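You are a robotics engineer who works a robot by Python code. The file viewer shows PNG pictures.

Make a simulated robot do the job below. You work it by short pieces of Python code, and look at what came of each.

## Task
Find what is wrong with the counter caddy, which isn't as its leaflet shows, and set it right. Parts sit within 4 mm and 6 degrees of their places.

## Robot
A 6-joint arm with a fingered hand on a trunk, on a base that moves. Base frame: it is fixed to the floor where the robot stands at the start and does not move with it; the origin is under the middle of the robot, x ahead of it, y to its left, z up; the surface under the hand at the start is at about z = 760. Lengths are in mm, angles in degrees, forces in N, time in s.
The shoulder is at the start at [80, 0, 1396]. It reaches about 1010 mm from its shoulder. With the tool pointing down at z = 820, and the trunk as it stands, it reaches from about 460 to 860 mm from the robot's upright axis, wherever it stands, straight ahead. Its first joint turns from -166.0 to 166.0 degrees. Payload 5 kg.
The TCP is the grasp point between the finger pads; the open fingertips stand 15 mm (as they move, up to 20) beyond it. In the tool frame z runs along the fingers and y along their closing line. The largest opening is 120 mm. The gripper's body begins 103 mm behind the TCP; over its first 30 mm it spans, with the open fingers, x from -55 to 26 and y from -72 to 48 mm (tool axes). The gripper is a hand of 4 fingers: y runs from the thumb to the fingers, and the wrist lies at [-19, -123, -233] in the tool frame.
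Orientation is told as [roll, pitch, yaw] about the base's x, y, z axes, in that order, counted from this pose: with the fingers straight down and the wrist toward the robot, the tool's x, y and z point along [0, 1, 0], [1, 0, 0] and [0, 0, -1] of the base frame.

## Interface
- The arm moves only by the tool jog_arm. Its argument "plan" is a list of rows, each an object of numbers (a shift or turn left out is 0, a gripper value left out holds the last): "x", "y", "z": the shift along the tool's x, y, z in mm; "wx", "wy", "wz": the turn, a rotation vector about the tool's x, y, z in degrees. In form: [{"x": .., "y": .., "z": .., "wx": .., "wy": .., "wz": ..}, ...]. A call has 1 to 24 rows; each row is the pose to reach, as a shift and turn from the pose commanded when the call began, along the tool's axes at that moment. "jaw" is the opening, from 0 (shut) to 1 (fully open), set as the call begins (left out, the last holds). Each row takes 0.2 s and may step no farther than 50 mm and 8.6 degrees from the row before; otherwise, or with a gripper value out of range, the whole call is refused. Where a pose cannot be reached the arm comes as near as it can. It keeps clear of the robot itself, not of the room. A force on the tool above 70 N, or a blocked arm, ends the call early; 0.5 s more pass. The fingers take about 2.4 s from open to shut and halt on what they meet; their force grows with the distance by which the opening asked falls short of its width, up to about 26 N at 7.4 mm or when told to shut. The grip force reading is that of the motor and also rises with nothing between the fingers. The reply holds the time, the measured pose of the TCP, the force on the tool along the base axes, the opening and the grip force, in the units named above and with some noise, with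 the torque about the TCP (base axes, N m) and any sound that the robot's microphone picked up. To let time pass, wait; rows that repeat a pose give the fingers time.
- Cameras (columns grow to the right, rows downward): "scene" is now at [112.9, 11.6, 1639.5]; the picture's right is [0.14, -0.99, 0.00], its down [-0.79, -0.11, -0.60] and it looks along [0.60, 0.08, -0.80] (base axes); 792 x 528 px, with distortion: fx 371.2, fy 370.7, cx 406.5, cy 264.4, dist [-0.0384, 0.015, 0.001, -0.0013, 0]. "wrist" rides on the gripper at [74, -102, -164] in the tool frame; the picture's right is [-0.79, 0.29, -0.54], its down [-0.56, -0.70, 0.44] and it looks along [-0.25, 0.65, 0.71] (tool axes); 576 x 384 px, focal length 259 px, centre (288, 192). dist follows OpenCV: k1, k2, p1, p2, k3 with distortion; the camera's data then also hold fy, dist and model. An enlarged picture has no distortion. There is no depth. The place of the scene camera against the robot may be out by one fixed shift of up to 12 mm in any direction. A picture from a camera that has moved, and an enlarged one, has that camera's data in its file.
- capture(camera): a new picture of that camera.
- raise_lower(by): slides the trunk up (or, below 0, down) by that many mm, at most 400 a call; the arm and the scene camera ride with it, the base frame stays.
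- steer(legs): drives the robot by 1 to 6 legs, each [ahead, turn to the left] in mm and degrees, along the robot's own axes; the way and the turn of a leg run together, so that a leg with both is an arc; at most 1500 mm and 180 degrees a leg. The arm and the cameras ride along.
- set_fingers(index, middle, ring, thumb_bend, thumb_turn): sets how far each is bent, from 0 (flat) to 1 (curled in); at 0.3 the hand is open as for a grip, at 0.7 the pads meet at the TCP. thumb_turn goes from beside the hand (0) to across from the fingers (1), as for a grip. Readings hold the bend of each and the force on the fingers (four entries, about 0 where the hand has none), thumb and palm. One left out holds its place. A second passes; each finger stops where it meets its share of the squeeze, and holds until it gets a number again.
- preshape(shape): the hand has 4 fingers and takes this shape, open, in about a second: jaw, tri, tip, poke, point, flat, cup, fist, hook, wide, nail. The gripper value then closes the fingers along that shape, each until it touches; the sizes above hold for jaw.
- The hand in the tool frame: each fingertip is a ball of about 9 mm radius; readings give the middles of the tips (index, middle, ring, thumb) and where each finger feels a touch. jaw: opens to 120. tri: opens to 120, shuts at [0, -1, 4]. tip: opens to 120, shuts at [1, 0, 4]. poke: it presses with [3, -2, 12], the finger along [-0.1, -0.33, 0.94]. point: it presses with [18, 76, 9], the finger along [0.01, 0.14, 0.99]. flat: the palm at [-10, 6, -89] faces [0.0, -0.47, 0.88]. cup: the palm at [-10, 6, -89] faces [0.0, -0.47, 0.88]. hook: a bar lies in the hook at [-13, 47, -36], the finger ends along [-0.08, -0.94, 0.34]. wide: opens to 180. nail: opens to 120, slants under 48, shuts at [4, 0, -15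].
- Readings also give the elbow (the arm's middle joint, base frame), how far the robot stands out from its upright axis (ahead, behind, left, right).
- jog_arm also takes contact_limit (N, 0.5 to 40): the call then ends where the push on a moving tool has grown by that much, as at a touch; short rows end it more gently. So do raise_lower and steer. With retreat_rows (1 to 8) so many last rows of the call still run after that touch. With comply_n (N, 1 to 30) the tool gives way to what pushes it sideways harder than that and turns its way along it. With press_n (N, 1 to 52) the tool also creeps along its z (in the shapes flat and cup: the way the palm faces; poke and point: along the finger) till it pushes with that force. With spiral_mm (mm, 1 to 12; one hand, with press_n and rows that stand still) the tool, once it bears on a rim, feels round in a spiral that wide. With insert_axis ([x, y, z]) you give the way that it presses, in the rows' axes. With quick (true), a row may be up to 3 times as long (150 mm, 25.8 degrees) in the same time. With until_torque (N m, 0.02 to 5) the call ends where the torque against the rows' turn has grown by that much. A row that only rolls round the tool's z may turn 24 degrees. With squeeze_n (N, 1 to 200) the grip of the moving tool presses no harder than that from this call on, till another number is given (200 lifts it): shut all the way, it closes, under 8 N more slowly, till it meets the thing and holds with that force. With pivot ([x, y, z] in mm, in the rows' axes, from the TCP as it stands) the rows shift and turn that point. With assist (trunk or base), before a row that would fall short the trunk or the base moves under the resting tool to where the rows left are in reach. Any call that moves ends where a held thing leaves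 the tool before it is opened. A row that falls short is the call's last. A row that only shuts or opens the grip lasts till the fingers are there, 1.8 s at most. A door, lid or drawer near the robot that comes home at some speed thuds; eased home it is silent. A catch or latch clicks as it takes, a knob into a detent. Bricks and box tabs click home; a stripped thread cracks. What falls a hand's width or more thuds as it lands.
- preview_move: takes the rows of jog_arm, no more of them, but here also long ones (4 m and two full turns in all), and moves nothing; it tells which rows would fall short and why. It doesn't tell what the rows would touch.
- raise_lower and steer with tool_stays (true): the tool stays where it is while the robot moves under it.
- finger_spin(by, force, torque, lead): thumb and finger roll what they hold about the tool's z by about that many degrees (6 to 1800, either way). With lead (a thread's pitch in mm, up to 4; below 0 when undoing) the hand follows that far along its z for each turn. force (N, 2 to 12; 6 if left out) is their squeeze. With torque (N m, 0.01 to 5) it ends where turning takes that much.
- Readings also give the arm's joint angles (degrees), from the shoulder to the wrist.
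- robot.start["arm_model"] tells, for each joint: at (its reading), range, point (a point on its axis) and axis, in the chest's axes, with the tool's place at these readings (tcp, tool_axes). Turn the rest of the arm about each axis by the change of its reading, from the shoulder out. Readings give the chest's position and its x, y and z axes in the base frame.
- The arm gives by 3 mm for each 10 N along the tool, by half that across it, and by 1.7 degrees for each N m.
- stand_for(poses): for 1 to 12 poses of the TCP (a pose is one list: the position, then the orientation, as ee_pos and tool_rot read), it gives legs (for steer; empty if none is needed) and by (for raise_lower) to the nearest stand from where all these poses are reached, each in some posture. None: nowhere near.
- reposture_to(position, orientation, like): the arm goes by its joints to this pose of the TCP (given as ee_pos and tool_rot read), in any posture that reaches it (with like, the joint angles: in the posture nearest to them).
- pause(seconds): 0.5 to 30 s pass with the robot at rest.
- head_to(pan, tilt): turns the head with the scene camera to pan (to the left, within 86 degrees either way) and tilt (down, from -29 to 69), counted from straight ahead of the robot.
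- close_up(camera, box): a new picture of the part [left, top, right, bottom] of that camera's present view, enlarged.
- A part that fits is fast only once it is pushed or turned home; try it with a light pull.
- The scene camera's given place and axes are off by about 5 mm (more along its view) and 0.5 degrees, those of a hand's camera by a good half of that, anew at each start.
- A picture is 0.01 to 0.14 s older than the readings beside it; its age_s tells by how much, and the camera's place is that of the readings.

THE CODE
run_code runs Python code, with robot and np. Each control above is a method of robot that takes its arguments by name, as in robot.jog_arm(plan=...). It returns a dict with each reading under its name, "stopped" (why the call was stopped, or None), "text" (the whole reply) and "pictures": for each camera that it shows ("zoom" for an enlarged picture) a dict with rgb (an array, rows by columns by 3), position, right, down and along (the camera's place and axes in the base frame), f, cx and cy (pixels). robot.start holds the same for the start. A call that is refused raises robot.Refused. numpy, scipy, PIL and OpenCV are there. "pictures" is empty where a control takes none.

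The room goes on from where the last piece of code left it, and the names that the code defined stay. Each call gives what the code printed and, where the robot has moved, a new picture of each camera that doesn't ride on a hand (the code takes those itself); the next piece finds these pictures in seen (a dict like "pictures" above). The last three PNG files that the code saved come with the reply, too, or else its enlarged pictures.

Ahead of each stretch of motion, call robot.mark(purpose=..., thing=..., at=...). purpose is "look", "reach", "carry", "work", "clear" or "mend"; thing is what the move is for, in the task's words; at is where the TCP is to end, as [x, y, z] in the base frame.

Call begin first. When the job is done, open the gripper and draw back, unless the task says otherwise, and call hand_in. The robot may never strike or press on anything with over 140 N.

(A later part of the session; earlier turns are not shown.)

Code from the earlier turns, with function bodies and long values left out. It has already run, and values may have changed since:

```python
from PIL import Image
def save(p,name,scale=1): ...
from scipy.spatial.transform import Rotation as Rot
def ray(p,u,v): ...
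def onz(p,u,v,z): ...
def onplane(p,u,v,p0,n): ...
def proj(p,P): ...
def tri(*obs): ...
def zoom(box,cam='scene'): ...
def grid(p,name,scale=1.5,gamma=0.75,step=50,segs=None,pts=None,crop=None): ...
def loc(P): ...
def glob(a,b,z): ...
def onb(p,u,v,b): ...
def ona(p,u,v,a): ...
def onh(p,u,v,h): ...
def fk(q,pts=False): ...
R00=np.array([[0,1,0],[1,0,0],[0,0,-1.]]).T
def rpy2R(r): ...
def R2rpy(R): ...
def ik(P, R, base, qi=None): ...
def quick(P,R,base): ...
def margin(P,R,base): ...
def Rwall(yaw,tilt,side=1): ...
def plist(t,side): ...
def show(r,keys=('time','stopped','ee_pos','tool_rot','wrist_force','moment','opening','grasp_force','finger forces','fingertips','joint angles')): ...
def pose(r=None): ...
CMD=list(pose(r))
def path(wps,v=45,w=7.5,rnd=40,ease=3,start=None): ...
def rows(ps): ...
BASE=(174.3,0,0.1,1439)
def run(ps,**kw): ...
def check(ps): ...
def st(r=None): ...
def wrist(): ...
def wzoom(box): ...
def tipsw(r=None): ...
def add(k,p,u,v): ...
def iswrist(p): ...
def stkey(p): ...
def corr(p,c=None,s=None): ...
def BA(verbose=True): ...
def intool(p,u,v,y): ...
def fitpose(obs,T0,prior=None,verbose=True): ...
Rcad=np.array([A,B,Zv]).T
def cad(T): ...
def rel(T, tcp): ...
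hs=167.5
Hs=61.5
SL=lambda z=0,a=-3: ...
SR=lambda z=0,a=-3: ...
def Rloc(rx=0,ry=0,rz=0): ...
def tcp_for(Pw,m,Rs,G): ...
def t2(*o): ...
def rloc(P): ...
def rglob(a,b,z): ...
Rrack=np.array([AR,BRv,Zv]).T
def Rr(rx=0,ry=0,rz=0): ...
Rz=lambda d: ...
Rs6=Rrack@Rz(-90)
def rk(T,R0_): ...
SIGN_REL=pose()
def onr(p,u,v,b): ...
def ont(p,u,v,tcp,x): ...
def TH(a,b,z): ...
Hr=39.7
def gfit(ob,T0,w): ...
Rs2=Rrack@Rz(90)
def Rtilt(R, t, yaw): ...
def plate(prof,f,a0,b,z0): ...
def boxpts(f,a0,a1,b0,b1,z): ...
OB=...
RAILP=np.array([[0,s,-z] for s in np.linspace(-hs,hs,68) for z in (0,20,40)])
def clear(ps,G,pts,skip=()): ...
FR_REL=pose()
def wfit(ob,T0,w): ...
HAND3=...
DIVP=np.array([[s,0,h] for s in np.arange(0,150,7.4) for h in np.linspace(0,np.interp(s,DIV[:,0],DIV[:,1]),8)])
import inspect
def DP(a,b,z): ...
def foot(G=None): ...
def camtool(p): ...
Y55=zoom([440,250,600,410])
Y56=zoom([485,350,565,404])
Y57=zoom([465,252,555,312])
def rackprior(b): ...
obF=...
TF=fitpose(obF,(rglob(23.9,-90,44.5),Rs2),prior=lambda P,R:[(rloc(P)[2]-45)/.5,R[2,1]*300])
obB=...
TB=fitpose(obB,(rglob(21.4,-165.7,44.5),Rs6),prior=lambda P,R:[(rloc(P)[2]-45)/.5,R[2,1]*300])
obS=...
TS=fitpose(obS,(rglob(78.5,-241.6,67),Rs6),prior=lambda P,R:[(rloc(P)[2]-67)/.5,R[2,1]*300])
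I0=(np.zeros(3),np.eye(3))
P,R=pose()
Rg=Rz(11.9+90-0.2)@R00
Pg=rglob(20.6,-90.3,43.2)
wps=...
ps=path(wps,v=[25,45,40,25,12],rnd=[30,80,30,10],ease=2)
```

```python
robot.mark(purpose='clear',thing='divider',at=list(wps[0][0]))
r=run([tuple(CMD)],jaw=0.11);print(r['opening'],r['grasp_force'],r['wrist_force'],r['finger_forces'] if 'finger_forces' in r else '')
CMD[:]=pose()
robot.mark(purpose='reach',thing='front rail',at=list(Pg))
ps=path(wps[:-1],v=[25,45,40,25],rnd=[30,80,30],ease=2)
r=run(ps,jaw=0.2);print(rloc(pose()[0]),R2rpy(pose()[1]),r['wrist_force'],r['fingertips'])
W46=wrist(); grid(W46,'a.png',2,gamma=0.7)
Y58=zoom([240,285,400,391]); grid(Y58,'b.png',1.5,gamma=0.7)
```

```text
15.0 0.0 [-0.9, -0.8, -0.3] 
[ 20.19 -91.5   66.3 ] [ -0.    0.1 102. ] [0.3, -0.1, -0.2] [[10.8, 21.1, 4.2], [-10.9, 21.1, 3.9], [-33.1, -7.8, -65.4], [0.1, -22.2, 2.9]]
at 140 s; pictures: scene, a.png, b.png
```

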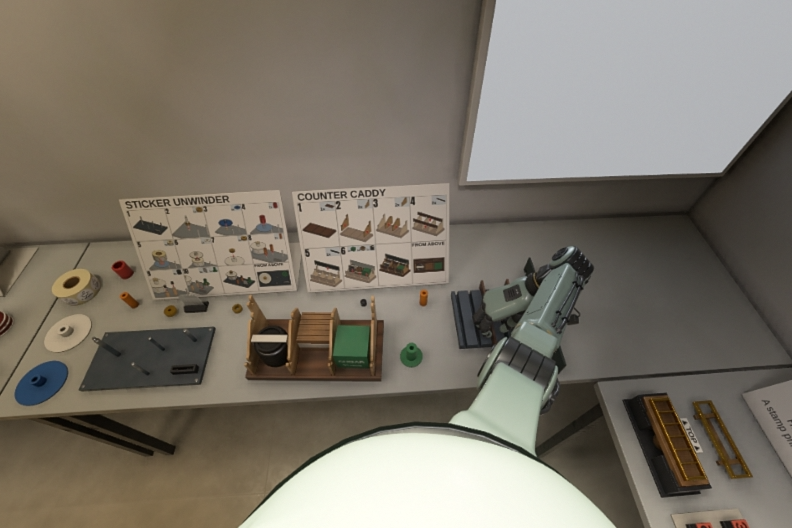

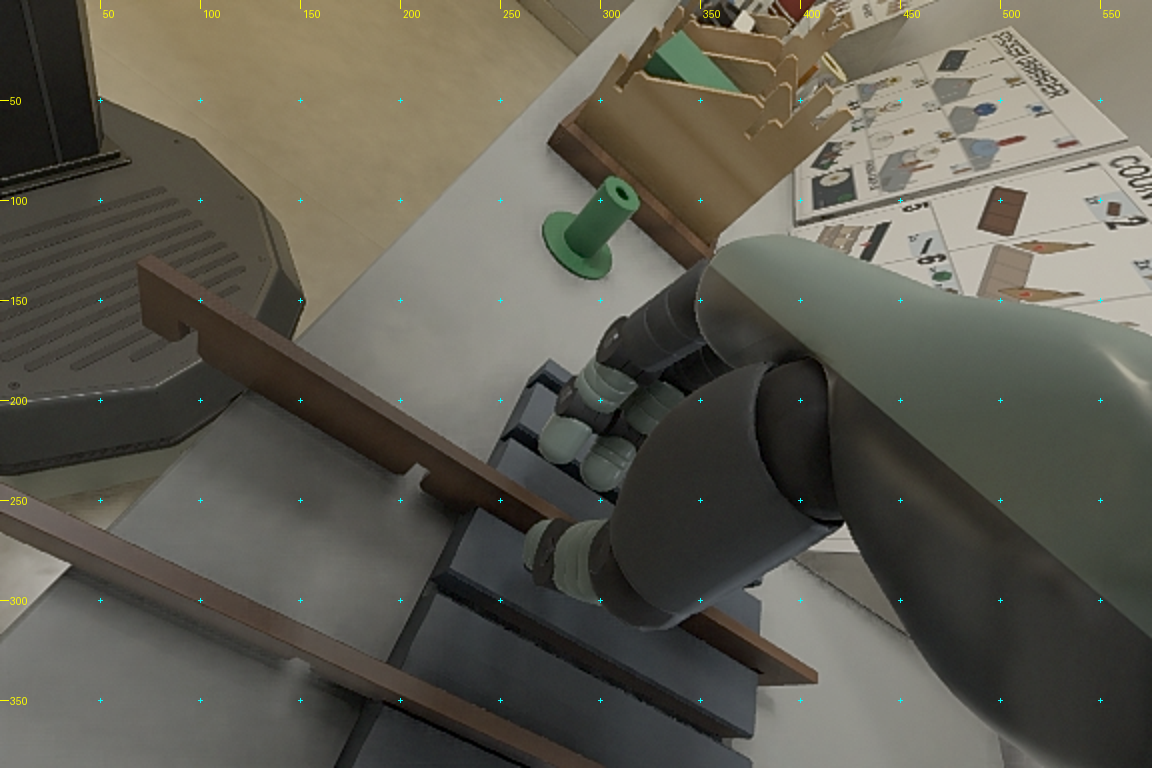

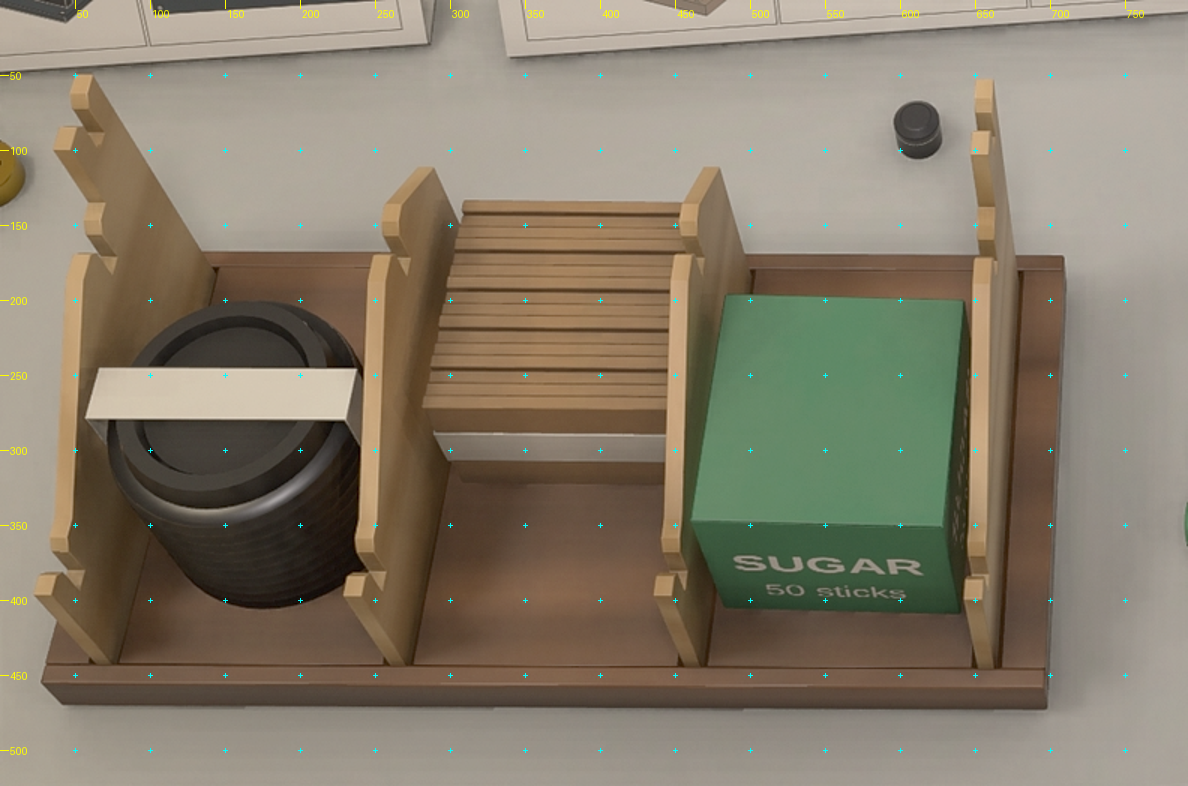

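```python
Y59=zoom([243,348,303,388]); grid(Y59,'a.png',1.5,gamma=0.8)
Y60=zoom([322,348,382,388]); grid(Y60,'b.png',1.5,gamma=0.8)
Z52=wzoom([55,118,151,182]); grid(Z52,'c.png',2,gamma=0.6)
```

```text
at 140 s; pictures: a.png, b.png, c.png
```

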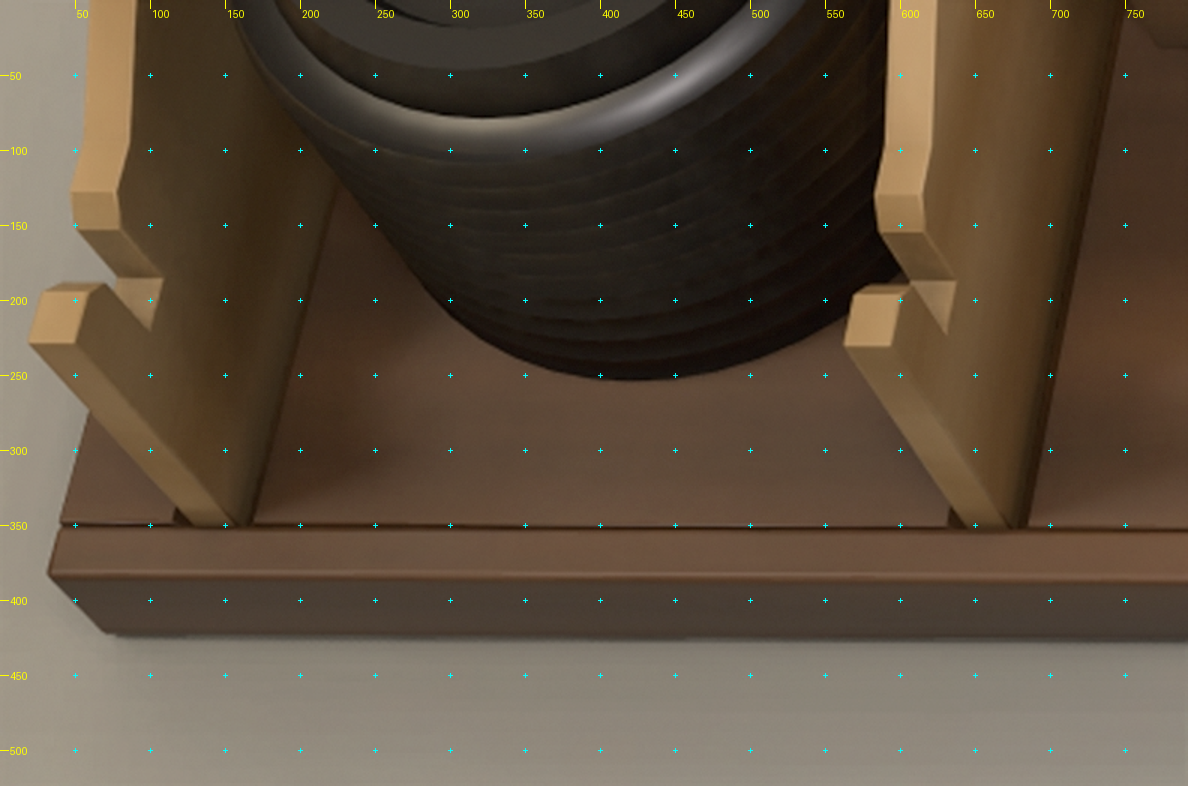

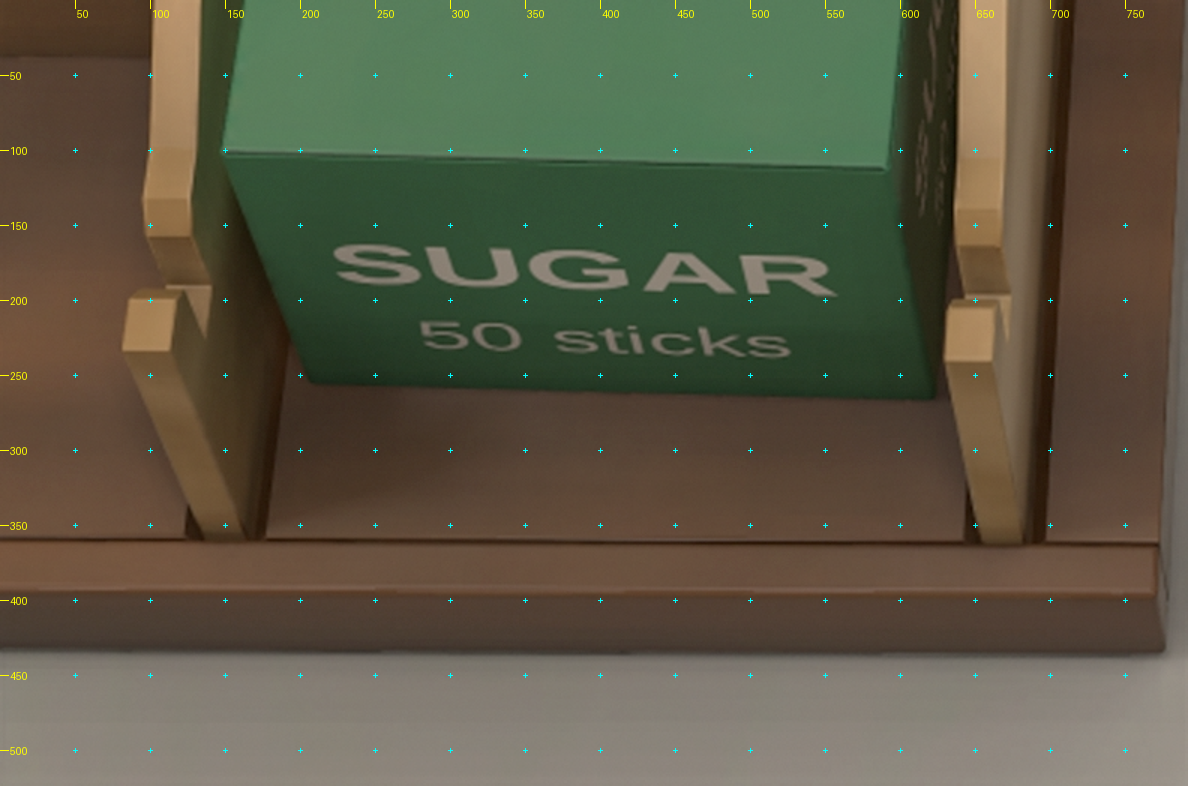

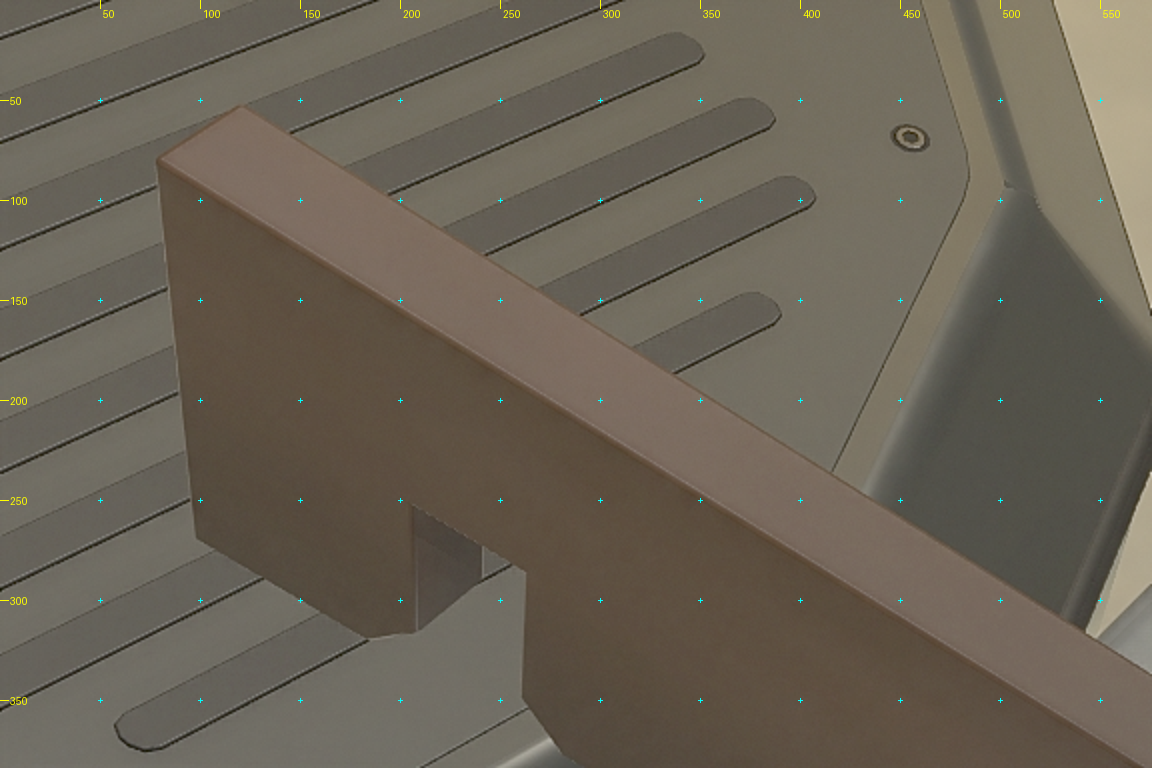

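```python
for nm,p,pts in [('lwall',Y59,[(28,343),(75,343),(70,192),(116,192)]),('div3',Y59,[(844,346),(891,346),(874,194),(921,194)]),('div2',Y60,[(122,351),(169,351),(143,198),(190,199)]),('rwall',Y60,[(944,361),(992,362),(954,208),(1001,209)])]:
    X=np.array([onh(corr(p),u/1.5,v/1.5,84.8) for u,v in pts]);print(nm,'front',X[:2].mean(0),'notch rear chamfer',X[2:].mean(0),'w',X[0,1]-X[1,1])
for p,u,v in [(Y59,165,510),(Y59,252,523),(Y59,948,526),(Y59,1027,527),(Y60,184,538),(Y60,265,539),(Y60,964,541),(Y60,1045,542)]: print(onh(corr(p),u/1.5,v/1.5,23.5))
obw=[(Z52,78,80.5,SL(0,-3)),(Z52,120.5,52,SL(0,3)),(Z52,98,269,SL(Hr,-3)),(Z52,205.5,251.5,(-3,hs-14,-20)),(Z52,263.5,286,(-3,hs-21,-20)),(W46,408.5,341.5,SR(0,-3)),(W46,408.5,337,SR(0,3))]
Tw=fitpose(obw,TF);print(rk(Tw,Rs2))
```

```text
lwall front [  5.92 317.38  84.8 ] notch rear chamfer [ 25.3  317.48  84.8 ] w 5.723495663098163
div3 front [  6.41 217.88  84.8 ] notch rear chamfer [ 25.92 218.09  84.8 ] w 5.728940801516927
div2 front [  7.33 118.42  84.8 ] notch rear chamfer [ 26.8  118.42  84.8 ] w 5.700624607367843
rwall front [ 6.88 18.51 84.8 ] notch rear chamfer [26.39 18.59 84.8 ] w 5.831743984093926
[  7.8  324.36  23.5 ]
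[  6.19 312.72  23.5 ]
[  6.56 223.06  23.5 ]
[  6.52 212.86  23.5 ]
[  6.71 123.35  23.5 ]
[  6.67 112.96  23.5 ]
[ 7.17 23.4  23.5 ]
[ 7.13 13.01 23.5 ]
res [0.06 0.24 0.14 0.13 0.21 0.84 0.89]
(array([ 21.81, -89.52,  44.79]), array([ 0.54,  0.34, -0.09]))
at 140 s; pictures: none, as the robot has not moved
```

```python
CMD[:]=pose()
Pg=rglob(21.2,-89.8,42.8)
r=run(path([(Pg,Rg)],v=10,ease=2));print(rloc(pose()[0]),r['wrist_force'])
r=run([tuple(CMD)]*2,jaw=0,squeeze_n=18);print(rloc(pose()[0]));print(r['text'])
```

```text
[ 22.32 -89.19  42.7 ] [0.9, -0.4, -0.3]
[ 22.26 -88.97  42.6 ]
time: 142.9
ee_pos: [760.2, -155.2, 802.6]
tool_rot: [-0.1, 0.2, 101.4]
wrist_force: [-0.4, 0.9, 0.1]
mean force: [-0.08, -0.08, 0.19]
moment: [0.02, -0.07, 0.05]
opening: 0.8
grasp_force: 17.5
shape: tri
bend: [0.7, 0.7, 0.97, 0.69, 1.0]
finger forces: [6.5, 9.4, 0.1, 0.0, 15.6, 0.1]
fingertips: [[11.8, 9.4, 4.7], [-10.7, 9.1, 4.7], [-33.0, -8.3, -68.9], [0.0, -10.2, 2.4]]
touch: [[11.4, 2.0, 4.9], [-10.7, 3.0, 5.3], -, [0.1, -4.4, 3.0]]
joint angles: [26.4, 39.8, 0.0, 37.1, 28.9, -100.1, -128.6]
elbow: [512.7, -126.8, 1152.4]
joints allow a turn about the tool's z of: [270.0, -10.0]
trunk travel left (down, up): [-718.0, 122.0]
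robot x, y, heading: [174.8, 0.3, 0.2]
stands out: [686.0, 296.0, 338.0, 338.0]
chest position: [174.0, 0.2, 1439.3]
chest axes: [[1.0, 0.0016, -0.0001], [-0.0016, 1.0, 0.0001], [0.0001, -0.0001, 1.0]]
head pan, tilt: [8.0, 53.0]
at 143 s; pictures: scene
```

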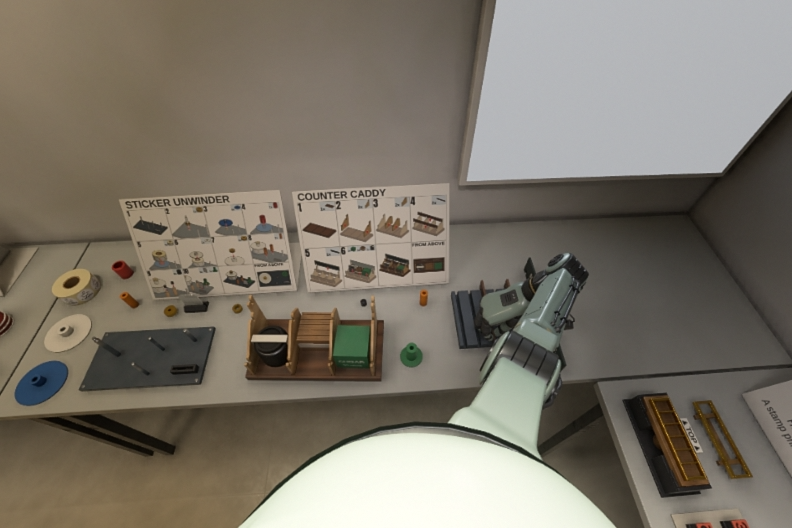

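```python
Tw=(rglob(21.2,-89.8,44.9),Rs2)
GF=rel(Tw,pose());print(GF[0])
CMD[:]=pose()
P,R=pose()
def RP(a,b,z,G=None,R_=None): return tcp_for(glob(a,b,z),(0,0,0),Rcad if R_ is None else R_,G or GF)
print(loc(P))
wps=[(P+[0,0,30],R),(P+[-8,8,72],Rtilt(Rz(-6)@R,4,5)),RP(25,-90,150,R_=Rz(55)@Rcad),RP(10,70,160,R_=Rz(12)@Rcad),RP(17,169,152)]
ps=path(wps,v=[14,30,45,45,30],rnd=[10,40,80,60],ease=2);check(ps);clear(ps,GF,RAILP,skip=('frail',));clear(ps,I0,HAND3,skip=('frail',))
print([round(float(margin(p,r_,BASE)),1) for p,r_ in ps])
```

```text
[ 1.05 -0.85 -2.3 ]
[ 119.56 -292.22   42.6 ]
20 rows, min margin 2.8
{'rwall': (27, 19), 'div3': (27, 19), 'lids': (11, 19), 'green': (14, 18), 'pack': (59, 19), 'spool': (53, 9), 'leaf': (93, 0), 'sign': (148, 3), 'brail': (73, 3), 'lwall': (27, 19), 'div2': (27, 19)} lowest 766
{'rwall': (54, 13), 'div3': (64, 19), 'lids': (62, 19), 'green': (48, 17), 'pack': (70, 19), 'spool': (82, 8), 'leaf': (183, 0), 'sign': (115, 0), 'brail': (53, 0), 'lwall': (149, 19), 'div2': (54, 17)} lowest 798
[4.7, 6.5, 9.0, 5.0, 2.8, 2.9, 4.5, 7.2, 11.0, 15.9, 21.3, 22.2, 19.8, 18.5, 18.3, 19.4, 21.5, 24.5, 27.1, 28.0]
at 143 s; pictures: none, as the robot has not moved
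```

```python
robot.mark(purpose='carry',thing='front rail',at=list(RP(19.7,168.8,85.4)[0]))
r=run(path([(P+[0,0,24],R)],v=8,ease=1),contact_limit=6);print(r['wrist_force'],r['opening'],r['grasp_force'],r['touch'])
if not r['stopped']:
    wps=[(P+[0,0,40],R),(P+[-8,8,74],Rtilt(Rz(-6)@R,4,5)),RP(25,-90,152,R_=Rz(55)@Rcad),RP(8,70,163,R_=Rz(12)@Rcad),RP(16,169,154)]
    ps=path(wps,v=[25,30,45,45,30],rnd=[10,40,80,60],ease=2)
    r=run(ps);print(loc(pose()[0]),R2rpy(pose()[1]),r['wrist_force'],r['touch'],r['fingertips'])
W47=wrist(); grid(W47,'a.png',2,gamma=0.7)
Y61=zoom([225,300,405,420]); grid(Y61,'b.png',1.5,gamma=0.7)
```

```text
[0.3, 0.3, -0.5] 0.0 18.3 [[11.2, 2.1, 3.7], [-9.9, 1.4, 5.0], None, [-0.1, -3.3, 4.2]]
[ 14.58 167.15 153.1 ] [0.1 0.1 7.4] [0.1, -0.2, 0.1] [[11.5, 2.4, 3.0], [-10.9, 0.9, 4.2], None, [-1.0, -3.4, 3.8]] [[11.4, 8.0, 3.7], [-12.5, 7.0, 4.0], [-32.4, -4.8, -78.0], [0.2, -11.7, 4.4]]
at 148 s; pictures: scene, a.png, b.png
```

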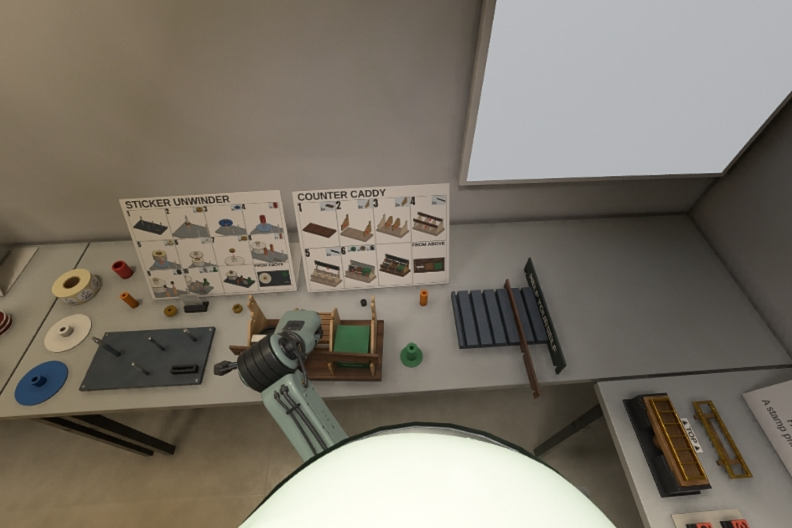

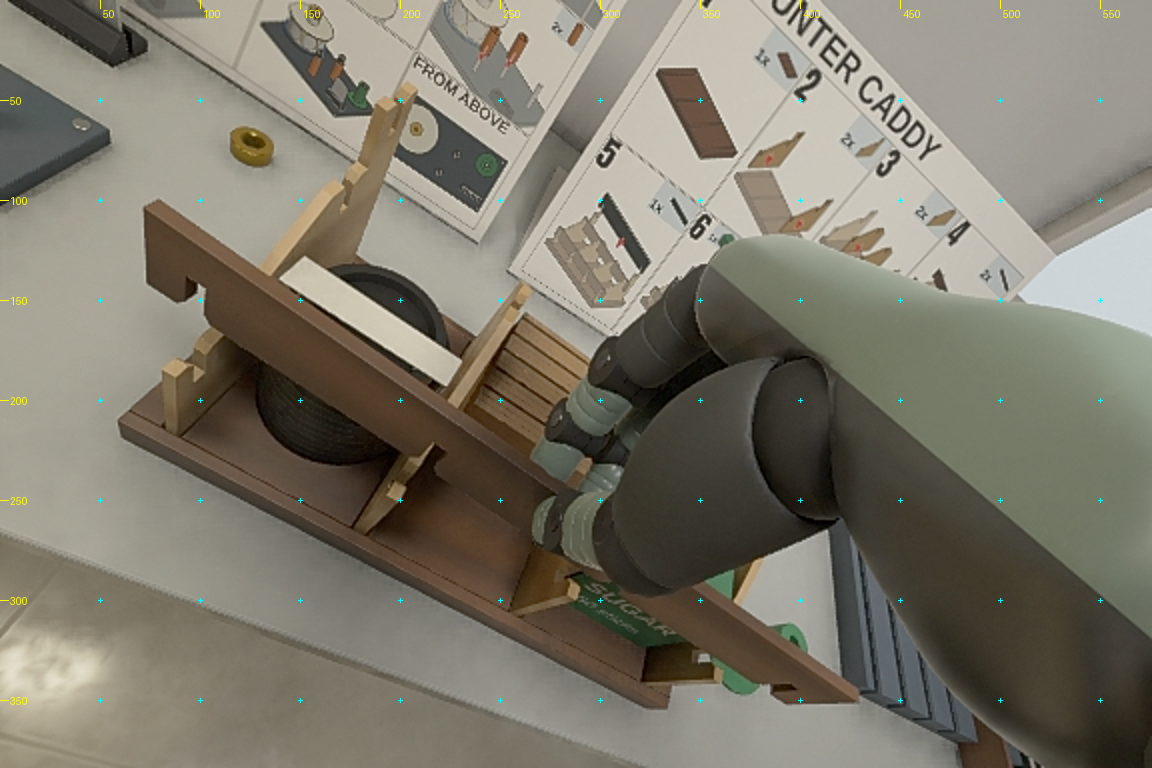

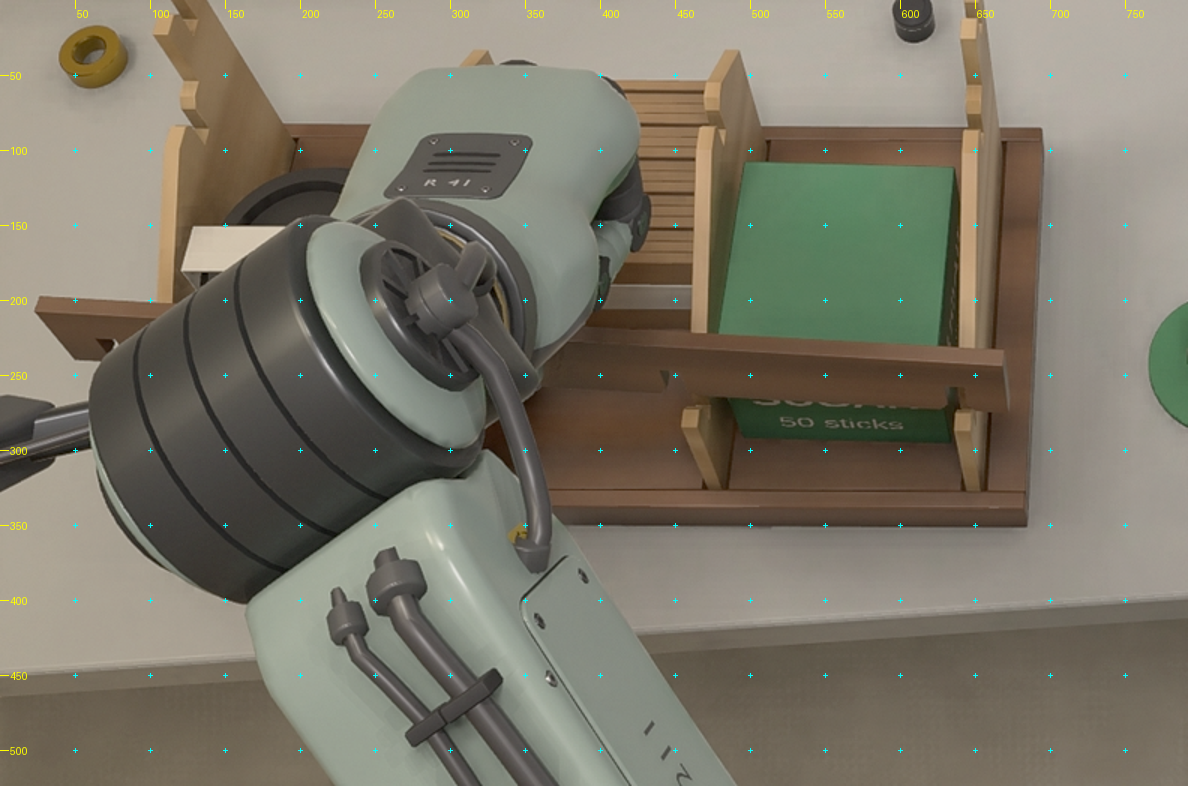

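```python
Z53=wzoom([40,95,211,209]); grid(Z53,'a.png',2,gamma=0.7)
Z54=wzoom([335,292,443,364]); grid(Z54,'b.png',2,gamma=0.7)
Y62=zoom([226,340,262,364]); Y63=zoom([348,348,384,372])
grid(Y62,'c1.png',1,gamma=0.7);grid(Y63,'c2.png',1,gamma=0.7)
def side(names,out):
    ims=[Image.open(n) for n in names];im=Image.new('RGB',(sum(i.size[0] for i in ims),max(i.size[1] for i in ims)));x=0
    for i in ims: im.paste(i,(x,0));x+=i.size[0]
    im.save(out)
side(['c1.png','c2.png'],'c.png')
Image.open('a.png').save('a2.png');Image.open('b.png').save('b2.png');Image.open('c.png').save('c3.png')
```

```text
at 148 s; pictures: a2.png, b2.png, c3.png
```

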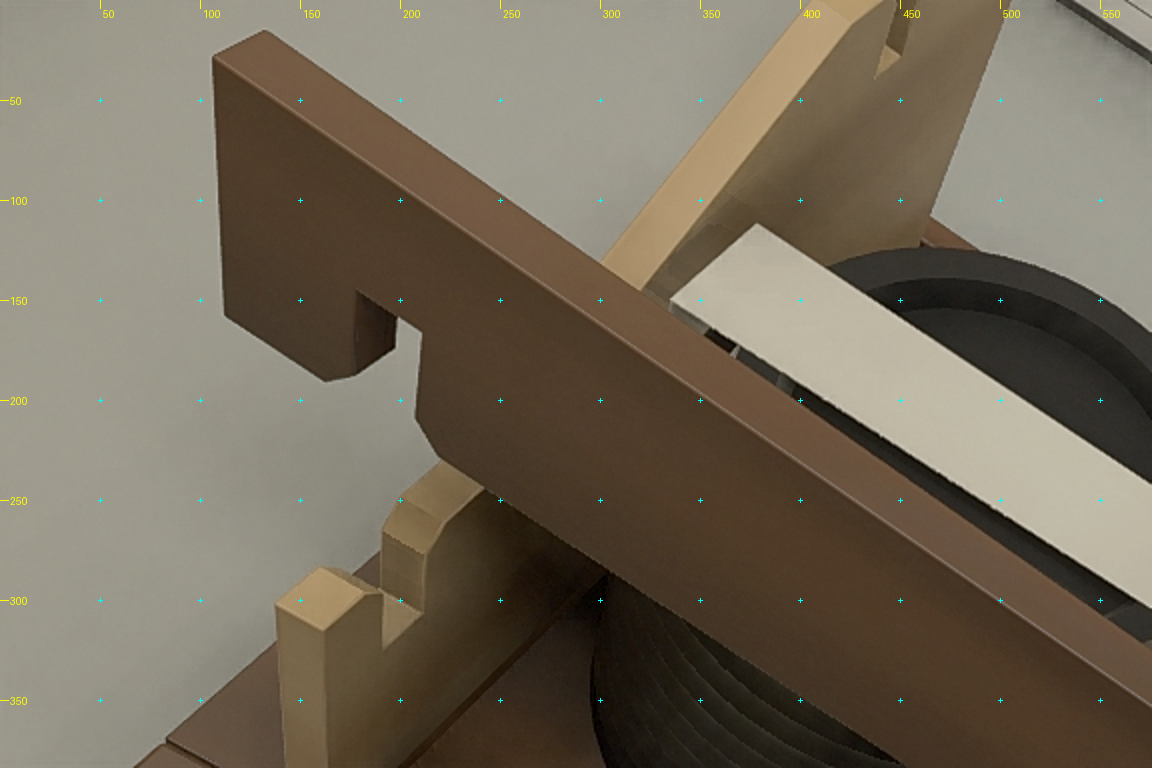

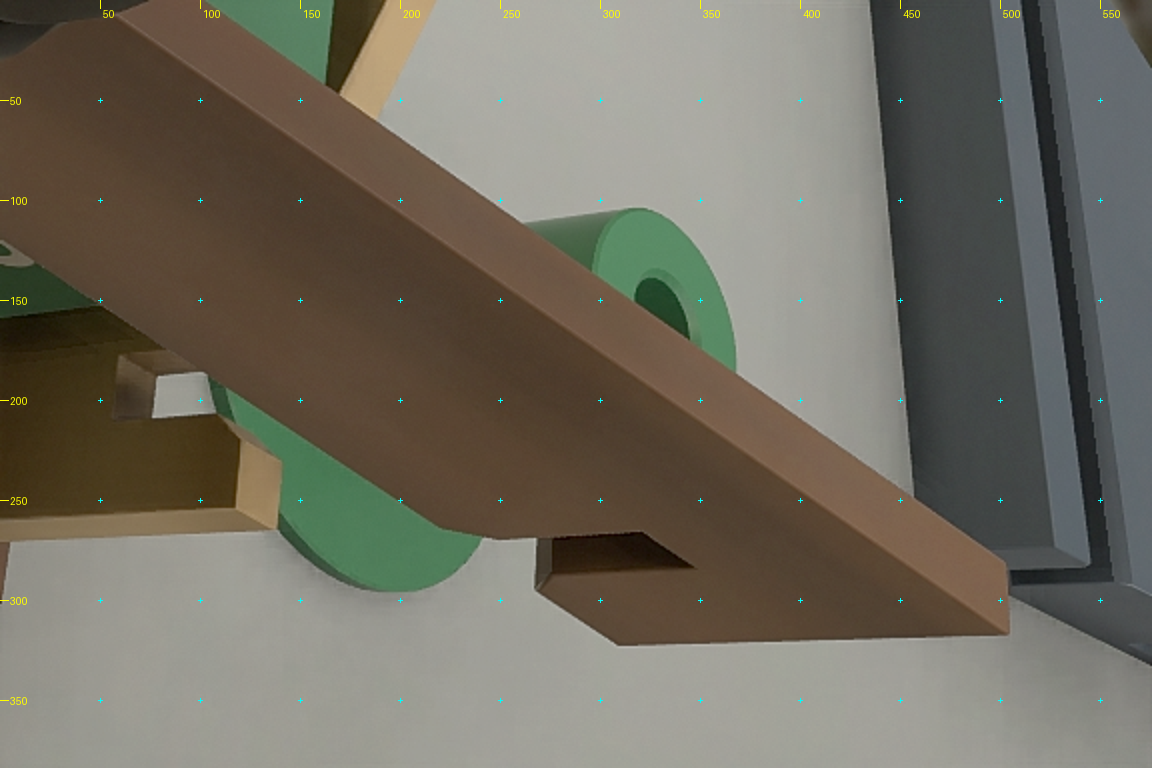

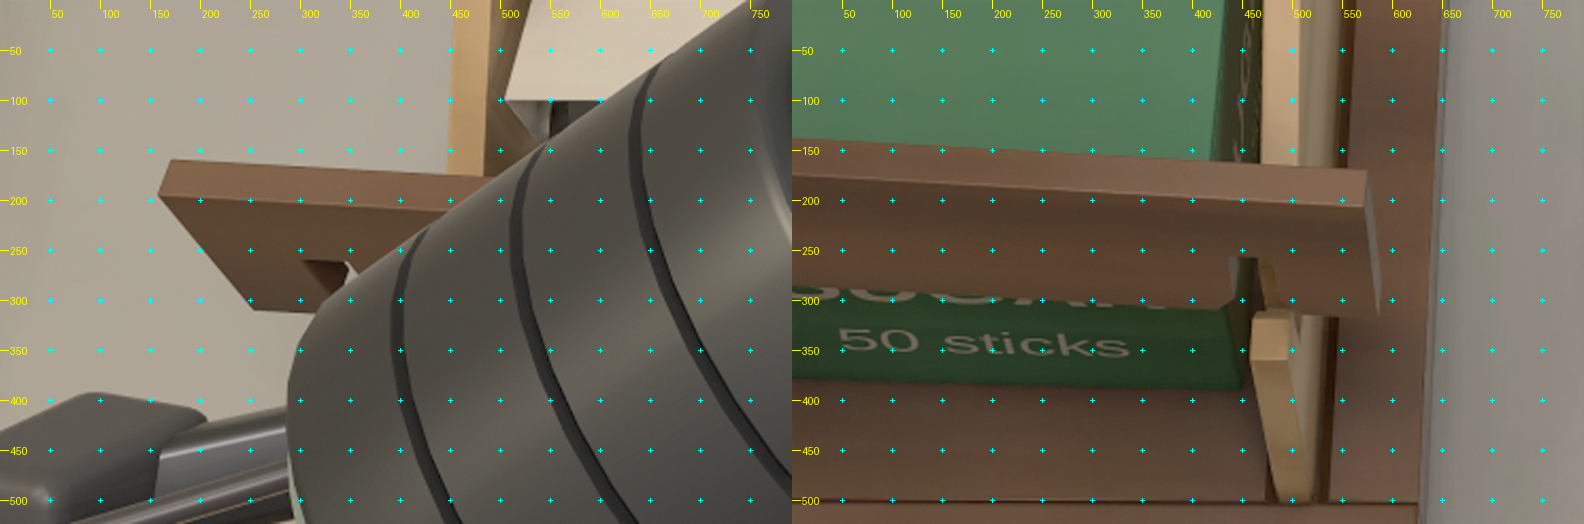

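```python
obw=[(Z53,106,28.5,SL(0,-3)),(Z53,132.5,15,SL(0,3)),(Z53,112,158,SL(Hr,-3)),(Z53,178.5,145,(-3,hs-14,-20)),(Z53,211.5,166.5,(-3,hs-21,-20)),
(Z54,505,317.5,SR(0,-3)),(Z54,504,282,SR(0,3)),(Z54,309,322.5,SR(Hr,-3)),(Z54,348.5,284,(-3,-hs+14,-20)),(Z54,321,266,(-3,-hs+21,-20))]
obs=[(Y62,157,195,SL(0,-3)),(Y62,171,159,SL(0,3)),(Y62,254,310,SL(Hr,-3)),(Y63,572,207,SR(0,-3)),(Y63,575,171,SR(0,3)),(Y63,587,317,SR(Hr,-3))]
P,R=pose();T0=(P+R@GF[0],R@GF[1])
Ta,Ga=gfit(obw,T0,Z53);print(cad(Ta))
Tb,Gb=gfit(obw+obs,T0,Z53);print(cad(Tb))
print('wrist: lwall',onh(corr(Z53),137.5,302,84.8),onh(corr(Z53),163,315,84.8),'rwall',onh(corr(Z54),118,254.5,84.8),onh(corr(Z54),139,264.5,84.8))
print('scene rwall',onh(corr(Y63),458,359,84.8),onh(corr(Y63),496,360,84.8))
print(t2((Z54,118,254.5),(Y63,458,359)),t2((Z54,139,264.5),(Y63,496,360)),t2((Z53,137.5,302),(Y59,28/1.5,343/1.5)),t2((Z53,163,315),(Y59,50,343/1.5)))
```

```text
res [0.06 0.31 0.13 0.19 0.24 0.13 0.22 0.15 0.12 0.12]
in hand [-1.72 -0.43 -2.06] [0.66 0.43 2.38]
(array([ 14.14, 165.43, 155.16]), array([ 0.53,  0.76, -2.63]))
res [0.21 0.11 0.15 0.37 0.44 0.19 0.17 0.06 0.19 0.12 0.98 1.2  1.21 0.65
 1.09 0.61]
in hand [-0.82 -0.27 -1.69] [0.67 0.08 2.58]
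(array([ 14.31, 166.33, 154.79]), array([ 0.18,  0.77, -2.83]))
wrist: lwall [  6.81 319.7   84.8 ] [  7.1 313.9  84.8] rwall [ 7.69 19.87 84.8 ] [ 8.02 14.   84.8 ]
scene rwall [ 6.96 21.41 84.8 ] [ 6.85 15.52 84.8 ]
(array([ 6.78, 21.29, 86.18]), [0.3, 0.3]) (array([ 6.94, 15.42, 86.06]), [0.5, 0.5]) (array([  3.8 , 317.37,  91.31]), [0.4, 0.4]) (array([  3.99, 311.74,  91.23]), [0.5, 0.5])
at 148 s; pictures: none, as the robot has not moved
```

```python
GF=rel(Tb,tuple(CMD))
Rn=Rz(0.17)@Rcad
ps=path([RP(19.3,167.6,144,R_=Rn),RP(19.9,167.6,128,R_=Rn)],v=8,w=1.5,rnd=6,ease=1)
r=run(ps);print(loc(pose()[0]),R2rpy(pose()[1]),r['wrist_force'])
def railpics(b1,b2,s1,s2):
    a=wzoom(b1);b=wzoom(b2);c=zoom(s1);d=zoom(s2)
    grid(c,'c1.png',1,gamma=0.7);grid(d,'c2.png',1,gamma=0.7)
    grid(a,'a.png',2,gamma=0.7);grid(b,'b.png',2,gamma=0.7);side(['c1.png','c2.png'],'c.png')
    return a,b,c,d
Z55,Z56,Y64,Y65=railpics([40,95,172,183],[335,292,443,364],[230,352,266,376],[348,354,384,378])
```

```text
[ 20.97 169.62 125.9 ] [ 0.1 -0.6  9.9] [0.2, 0.0, -0.7]
at 150 s; pictures: scene, a.png, b.png, c.png
```

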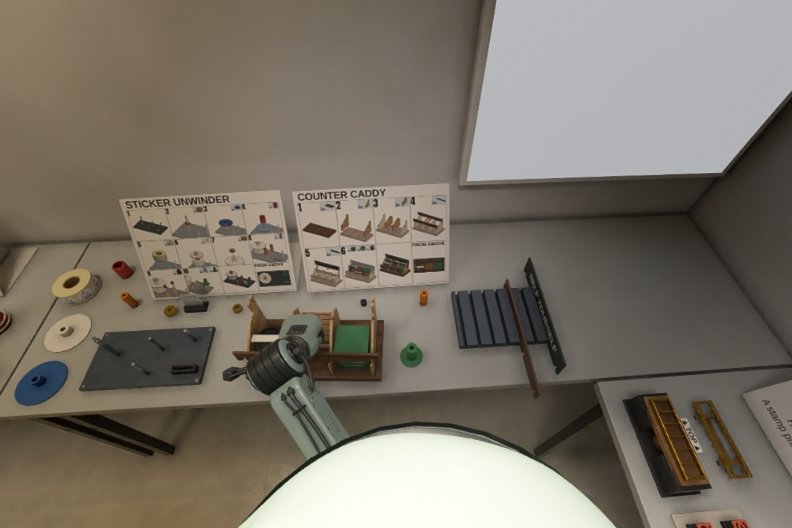

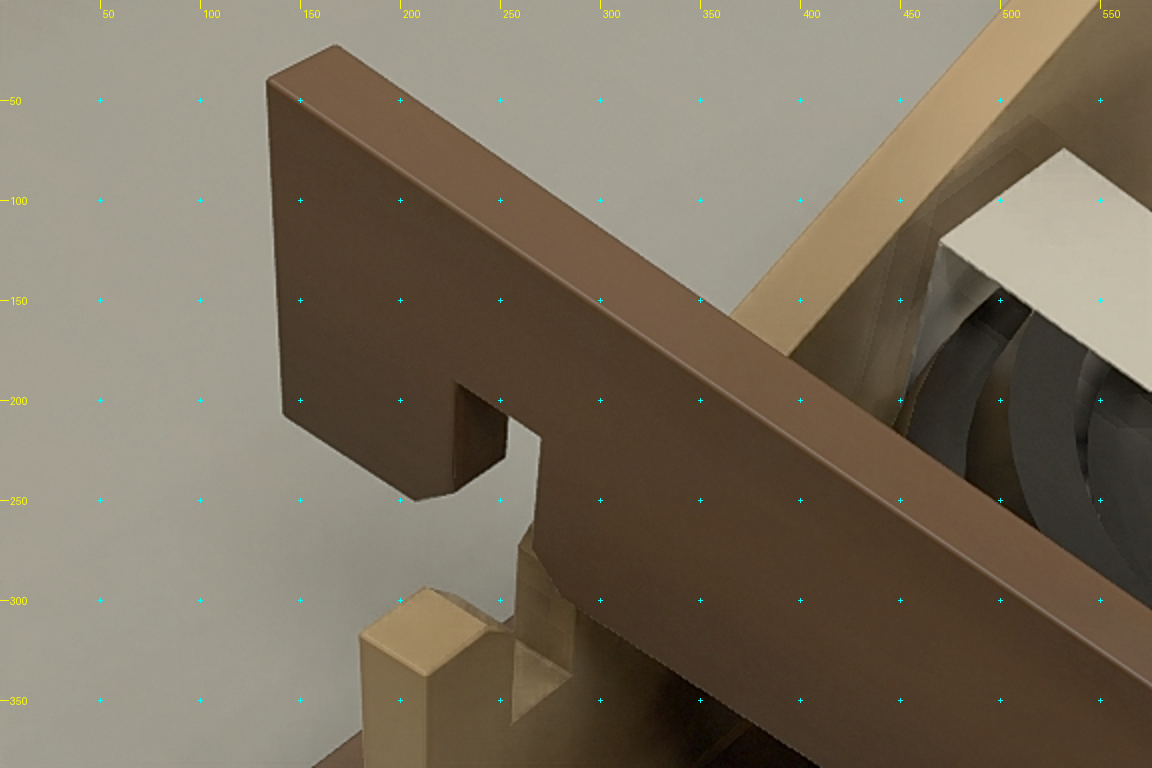

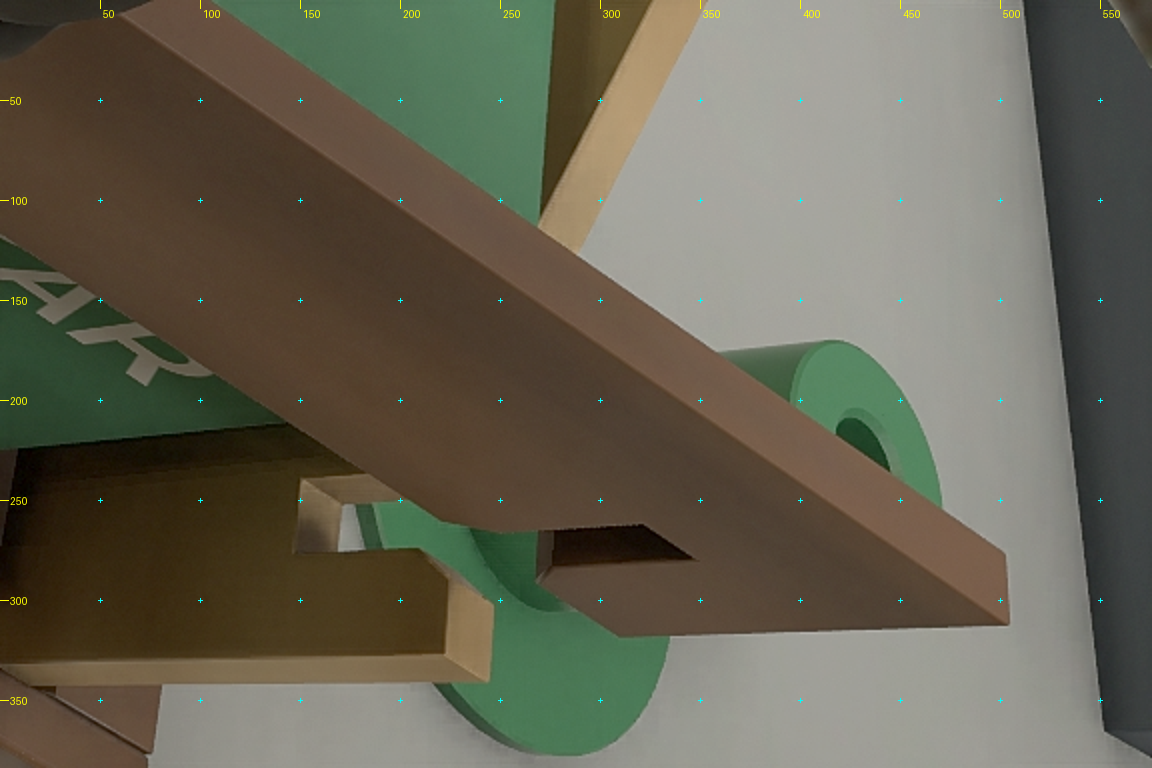

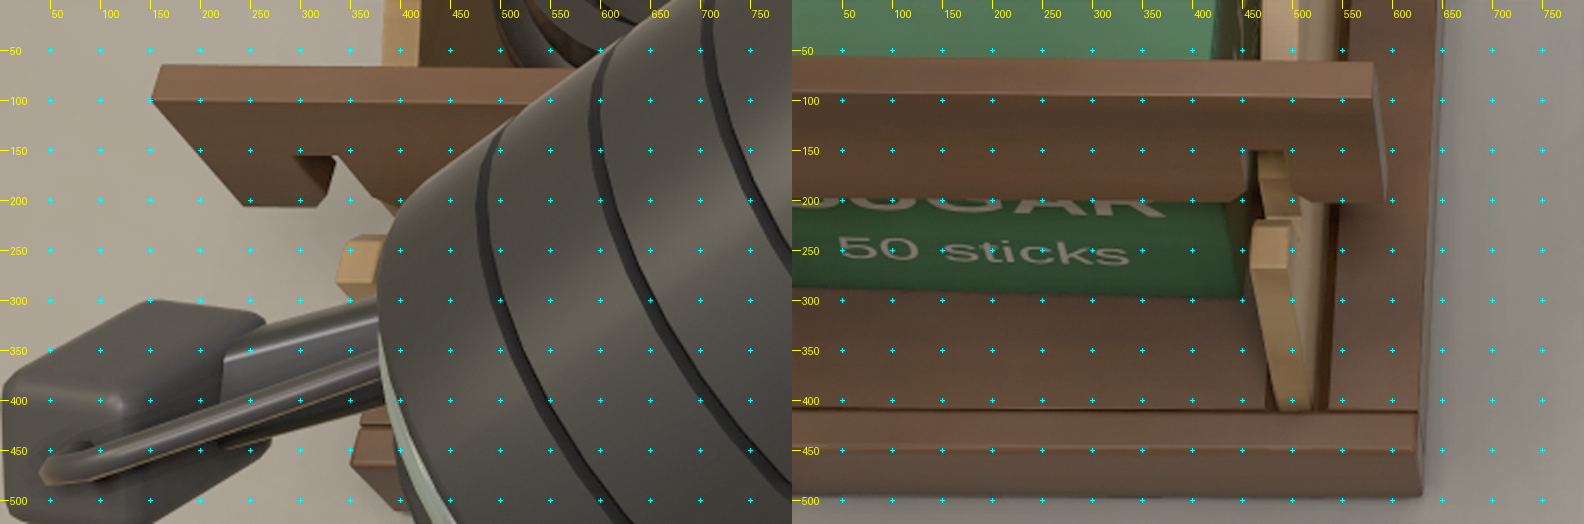

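```python
obw=[(Z55,132.5,40.5,SL(0,-3)),(Z55,168,22,SL(0,3)),(Z55,141.5,207,SL(Hr,-3)),(Z55,227.5,190.5,(-3,hs-14,-20)),(Z55,271,219,(-3,hs-21,-20)),
(Z56,505,313,SR(0,-3)),(Z56,503,277,SR(0,3)),(Z56,310,318.5,SR(Hr,-3)),(Z56,348.5,279.5,(-3,-hs+14,-20)),(Z56,321,261.5,(-3,-hs+21,-20))]
obs=[(Y64,151,100,SL(0,-3)),(Y64,162,65,SL(0,3)),(Y64,244,206,SL(Hr,-3)),(Y65,579,98,SR(0,-3)),(Y65,581,62,SR(0,3)),(Y65,592,203,SR(Hr,-3))]
P,R=CMD;T0=(P+R@GF[0],R@GF[1])
Ta,Ga=gfit(obw,T0,Z55);print('wrist rail',cad(Ta))
La,Lb,Ra,Rb=5.92,317.38,6.88,18.51
obc=[(Z55,179,317.5,(La,Lb+3,84.8)),(Z55,213.5,338,(La,Lb-3,84.8)),(Z55,255.5,362.5,(La+9.1,Lb-3,64.8)),(Z55,286.5,338,(La+16.3,Lb-3,64.8)),
(Z56,222,327,(Ra,Rb+3,84.8)),(Z56,245,341,(Ra,Rb-3,84.8)),(Z56,147.5,276,(Ra+9.1,Rb+3,64.8)),(Z56,150,238.5,(Ra+16.3,Rb+3,64.8))]
Tc=fitpose(obc,(glob(0,0,0),Rcad))
def relc(T,Tc): return Tc[1].T@(T[0]-Tc[0]),np.degrees(Rot.from_matrix(Tc[1].T@T[1]).as_rotvec())
print('caddy in wrist',cad(Tc),'rel',relc(Ta,Tc))
Tb,Gb=gfit(obw+obs,T0,Z55);print('both',cad(Tb))
z=cad(Tb)[0][2]
print('scene',onh(corr(Y64),151,100,z),onh(corr(Y65),579,98,z),'prongs',onh(corr(Y64),335,282,84.8),onh(corr(Y65),458,268,84.8),onh(corr(Y65),496,268,84.8))
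```

```text
res [0.03 0.2  0.18 0.14 0.22 0.09 0.18 0.23 0.14 0.18]
in hand [-0.93 -0.54 -2.61] [0.55 0.31 2.1 ]
wrist rail (array([ 20.44, 168.67, 128.5 ]), array([ 0.42, -0.04,  0.15]))
res [0.15 0.13 0.04 0.04 0.08 0.02 0.24 0.18]
caddy in wrist (array([1.65, 0.72, 1.36]), array([-0.09, -0.52,  0.03])) rel (array([ 20.04, 167.73, 127.23]), array([0.51, 0.48, 0.12]))
res [0.07 0.18 0.2  0.17 0.24 0.21 0.06 0.22 0.24 0.28 0.96 1.22 1.17 0.9
 1.15 1.22]
in hand [-1.28 -0.72 -2.71] [0.5  0.44 2.03]
both (array([ 20.26, 168.31, 128.6 ]), array([ 0.55, -0.09,  0.22]))
scene [ 16.73 335.58 128.6 ] [ 16.26   0.75 128.6 ] prongs [  5.97 320.3   84.8 ] [ 6.98 21.46 84.8 ] [ 7.04 15.58 84.8 ]
at 150 s; pictures: none, as the robot has not moved
```

```python
Test=(glob(19.75,167.95,128),Rcad@Rot.from_rotvec(np.radians([0.45,0.2,0.03])).as_matrix())
GF=rel(Test,tuple(CMD))
Rn=Rz(0.18)@Rcad
ps=path([RP(19.3,168.05,123,R_=Rn),RP(19.3,168.05,83.8,R_=Rn)],v=5,w=1.5,rnd=2,ease=1)
r=run(ps,contact_limit=5)
def railpose(G):
    P,R=pose();return cad((P+R@G[0],R@G[1]))
print(railpose(GF),r['wrist_force'],r['moment'])
W48=wrist(); grid(W48,'a.png',2,gamma=0.7)
Y66=zoom([225,300,405,420]); grid(Y66,'b.png',1.5,gamma=0.7)
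```

```text
(array([ 17.97, 167.56,  86.56]), array([0.54, 0.27, 0.28])) [-0.2, 0.8, 3.2] [0.0, -0.01, -0.01]
at 152 s; pictures: scene, a.png, b.png
```

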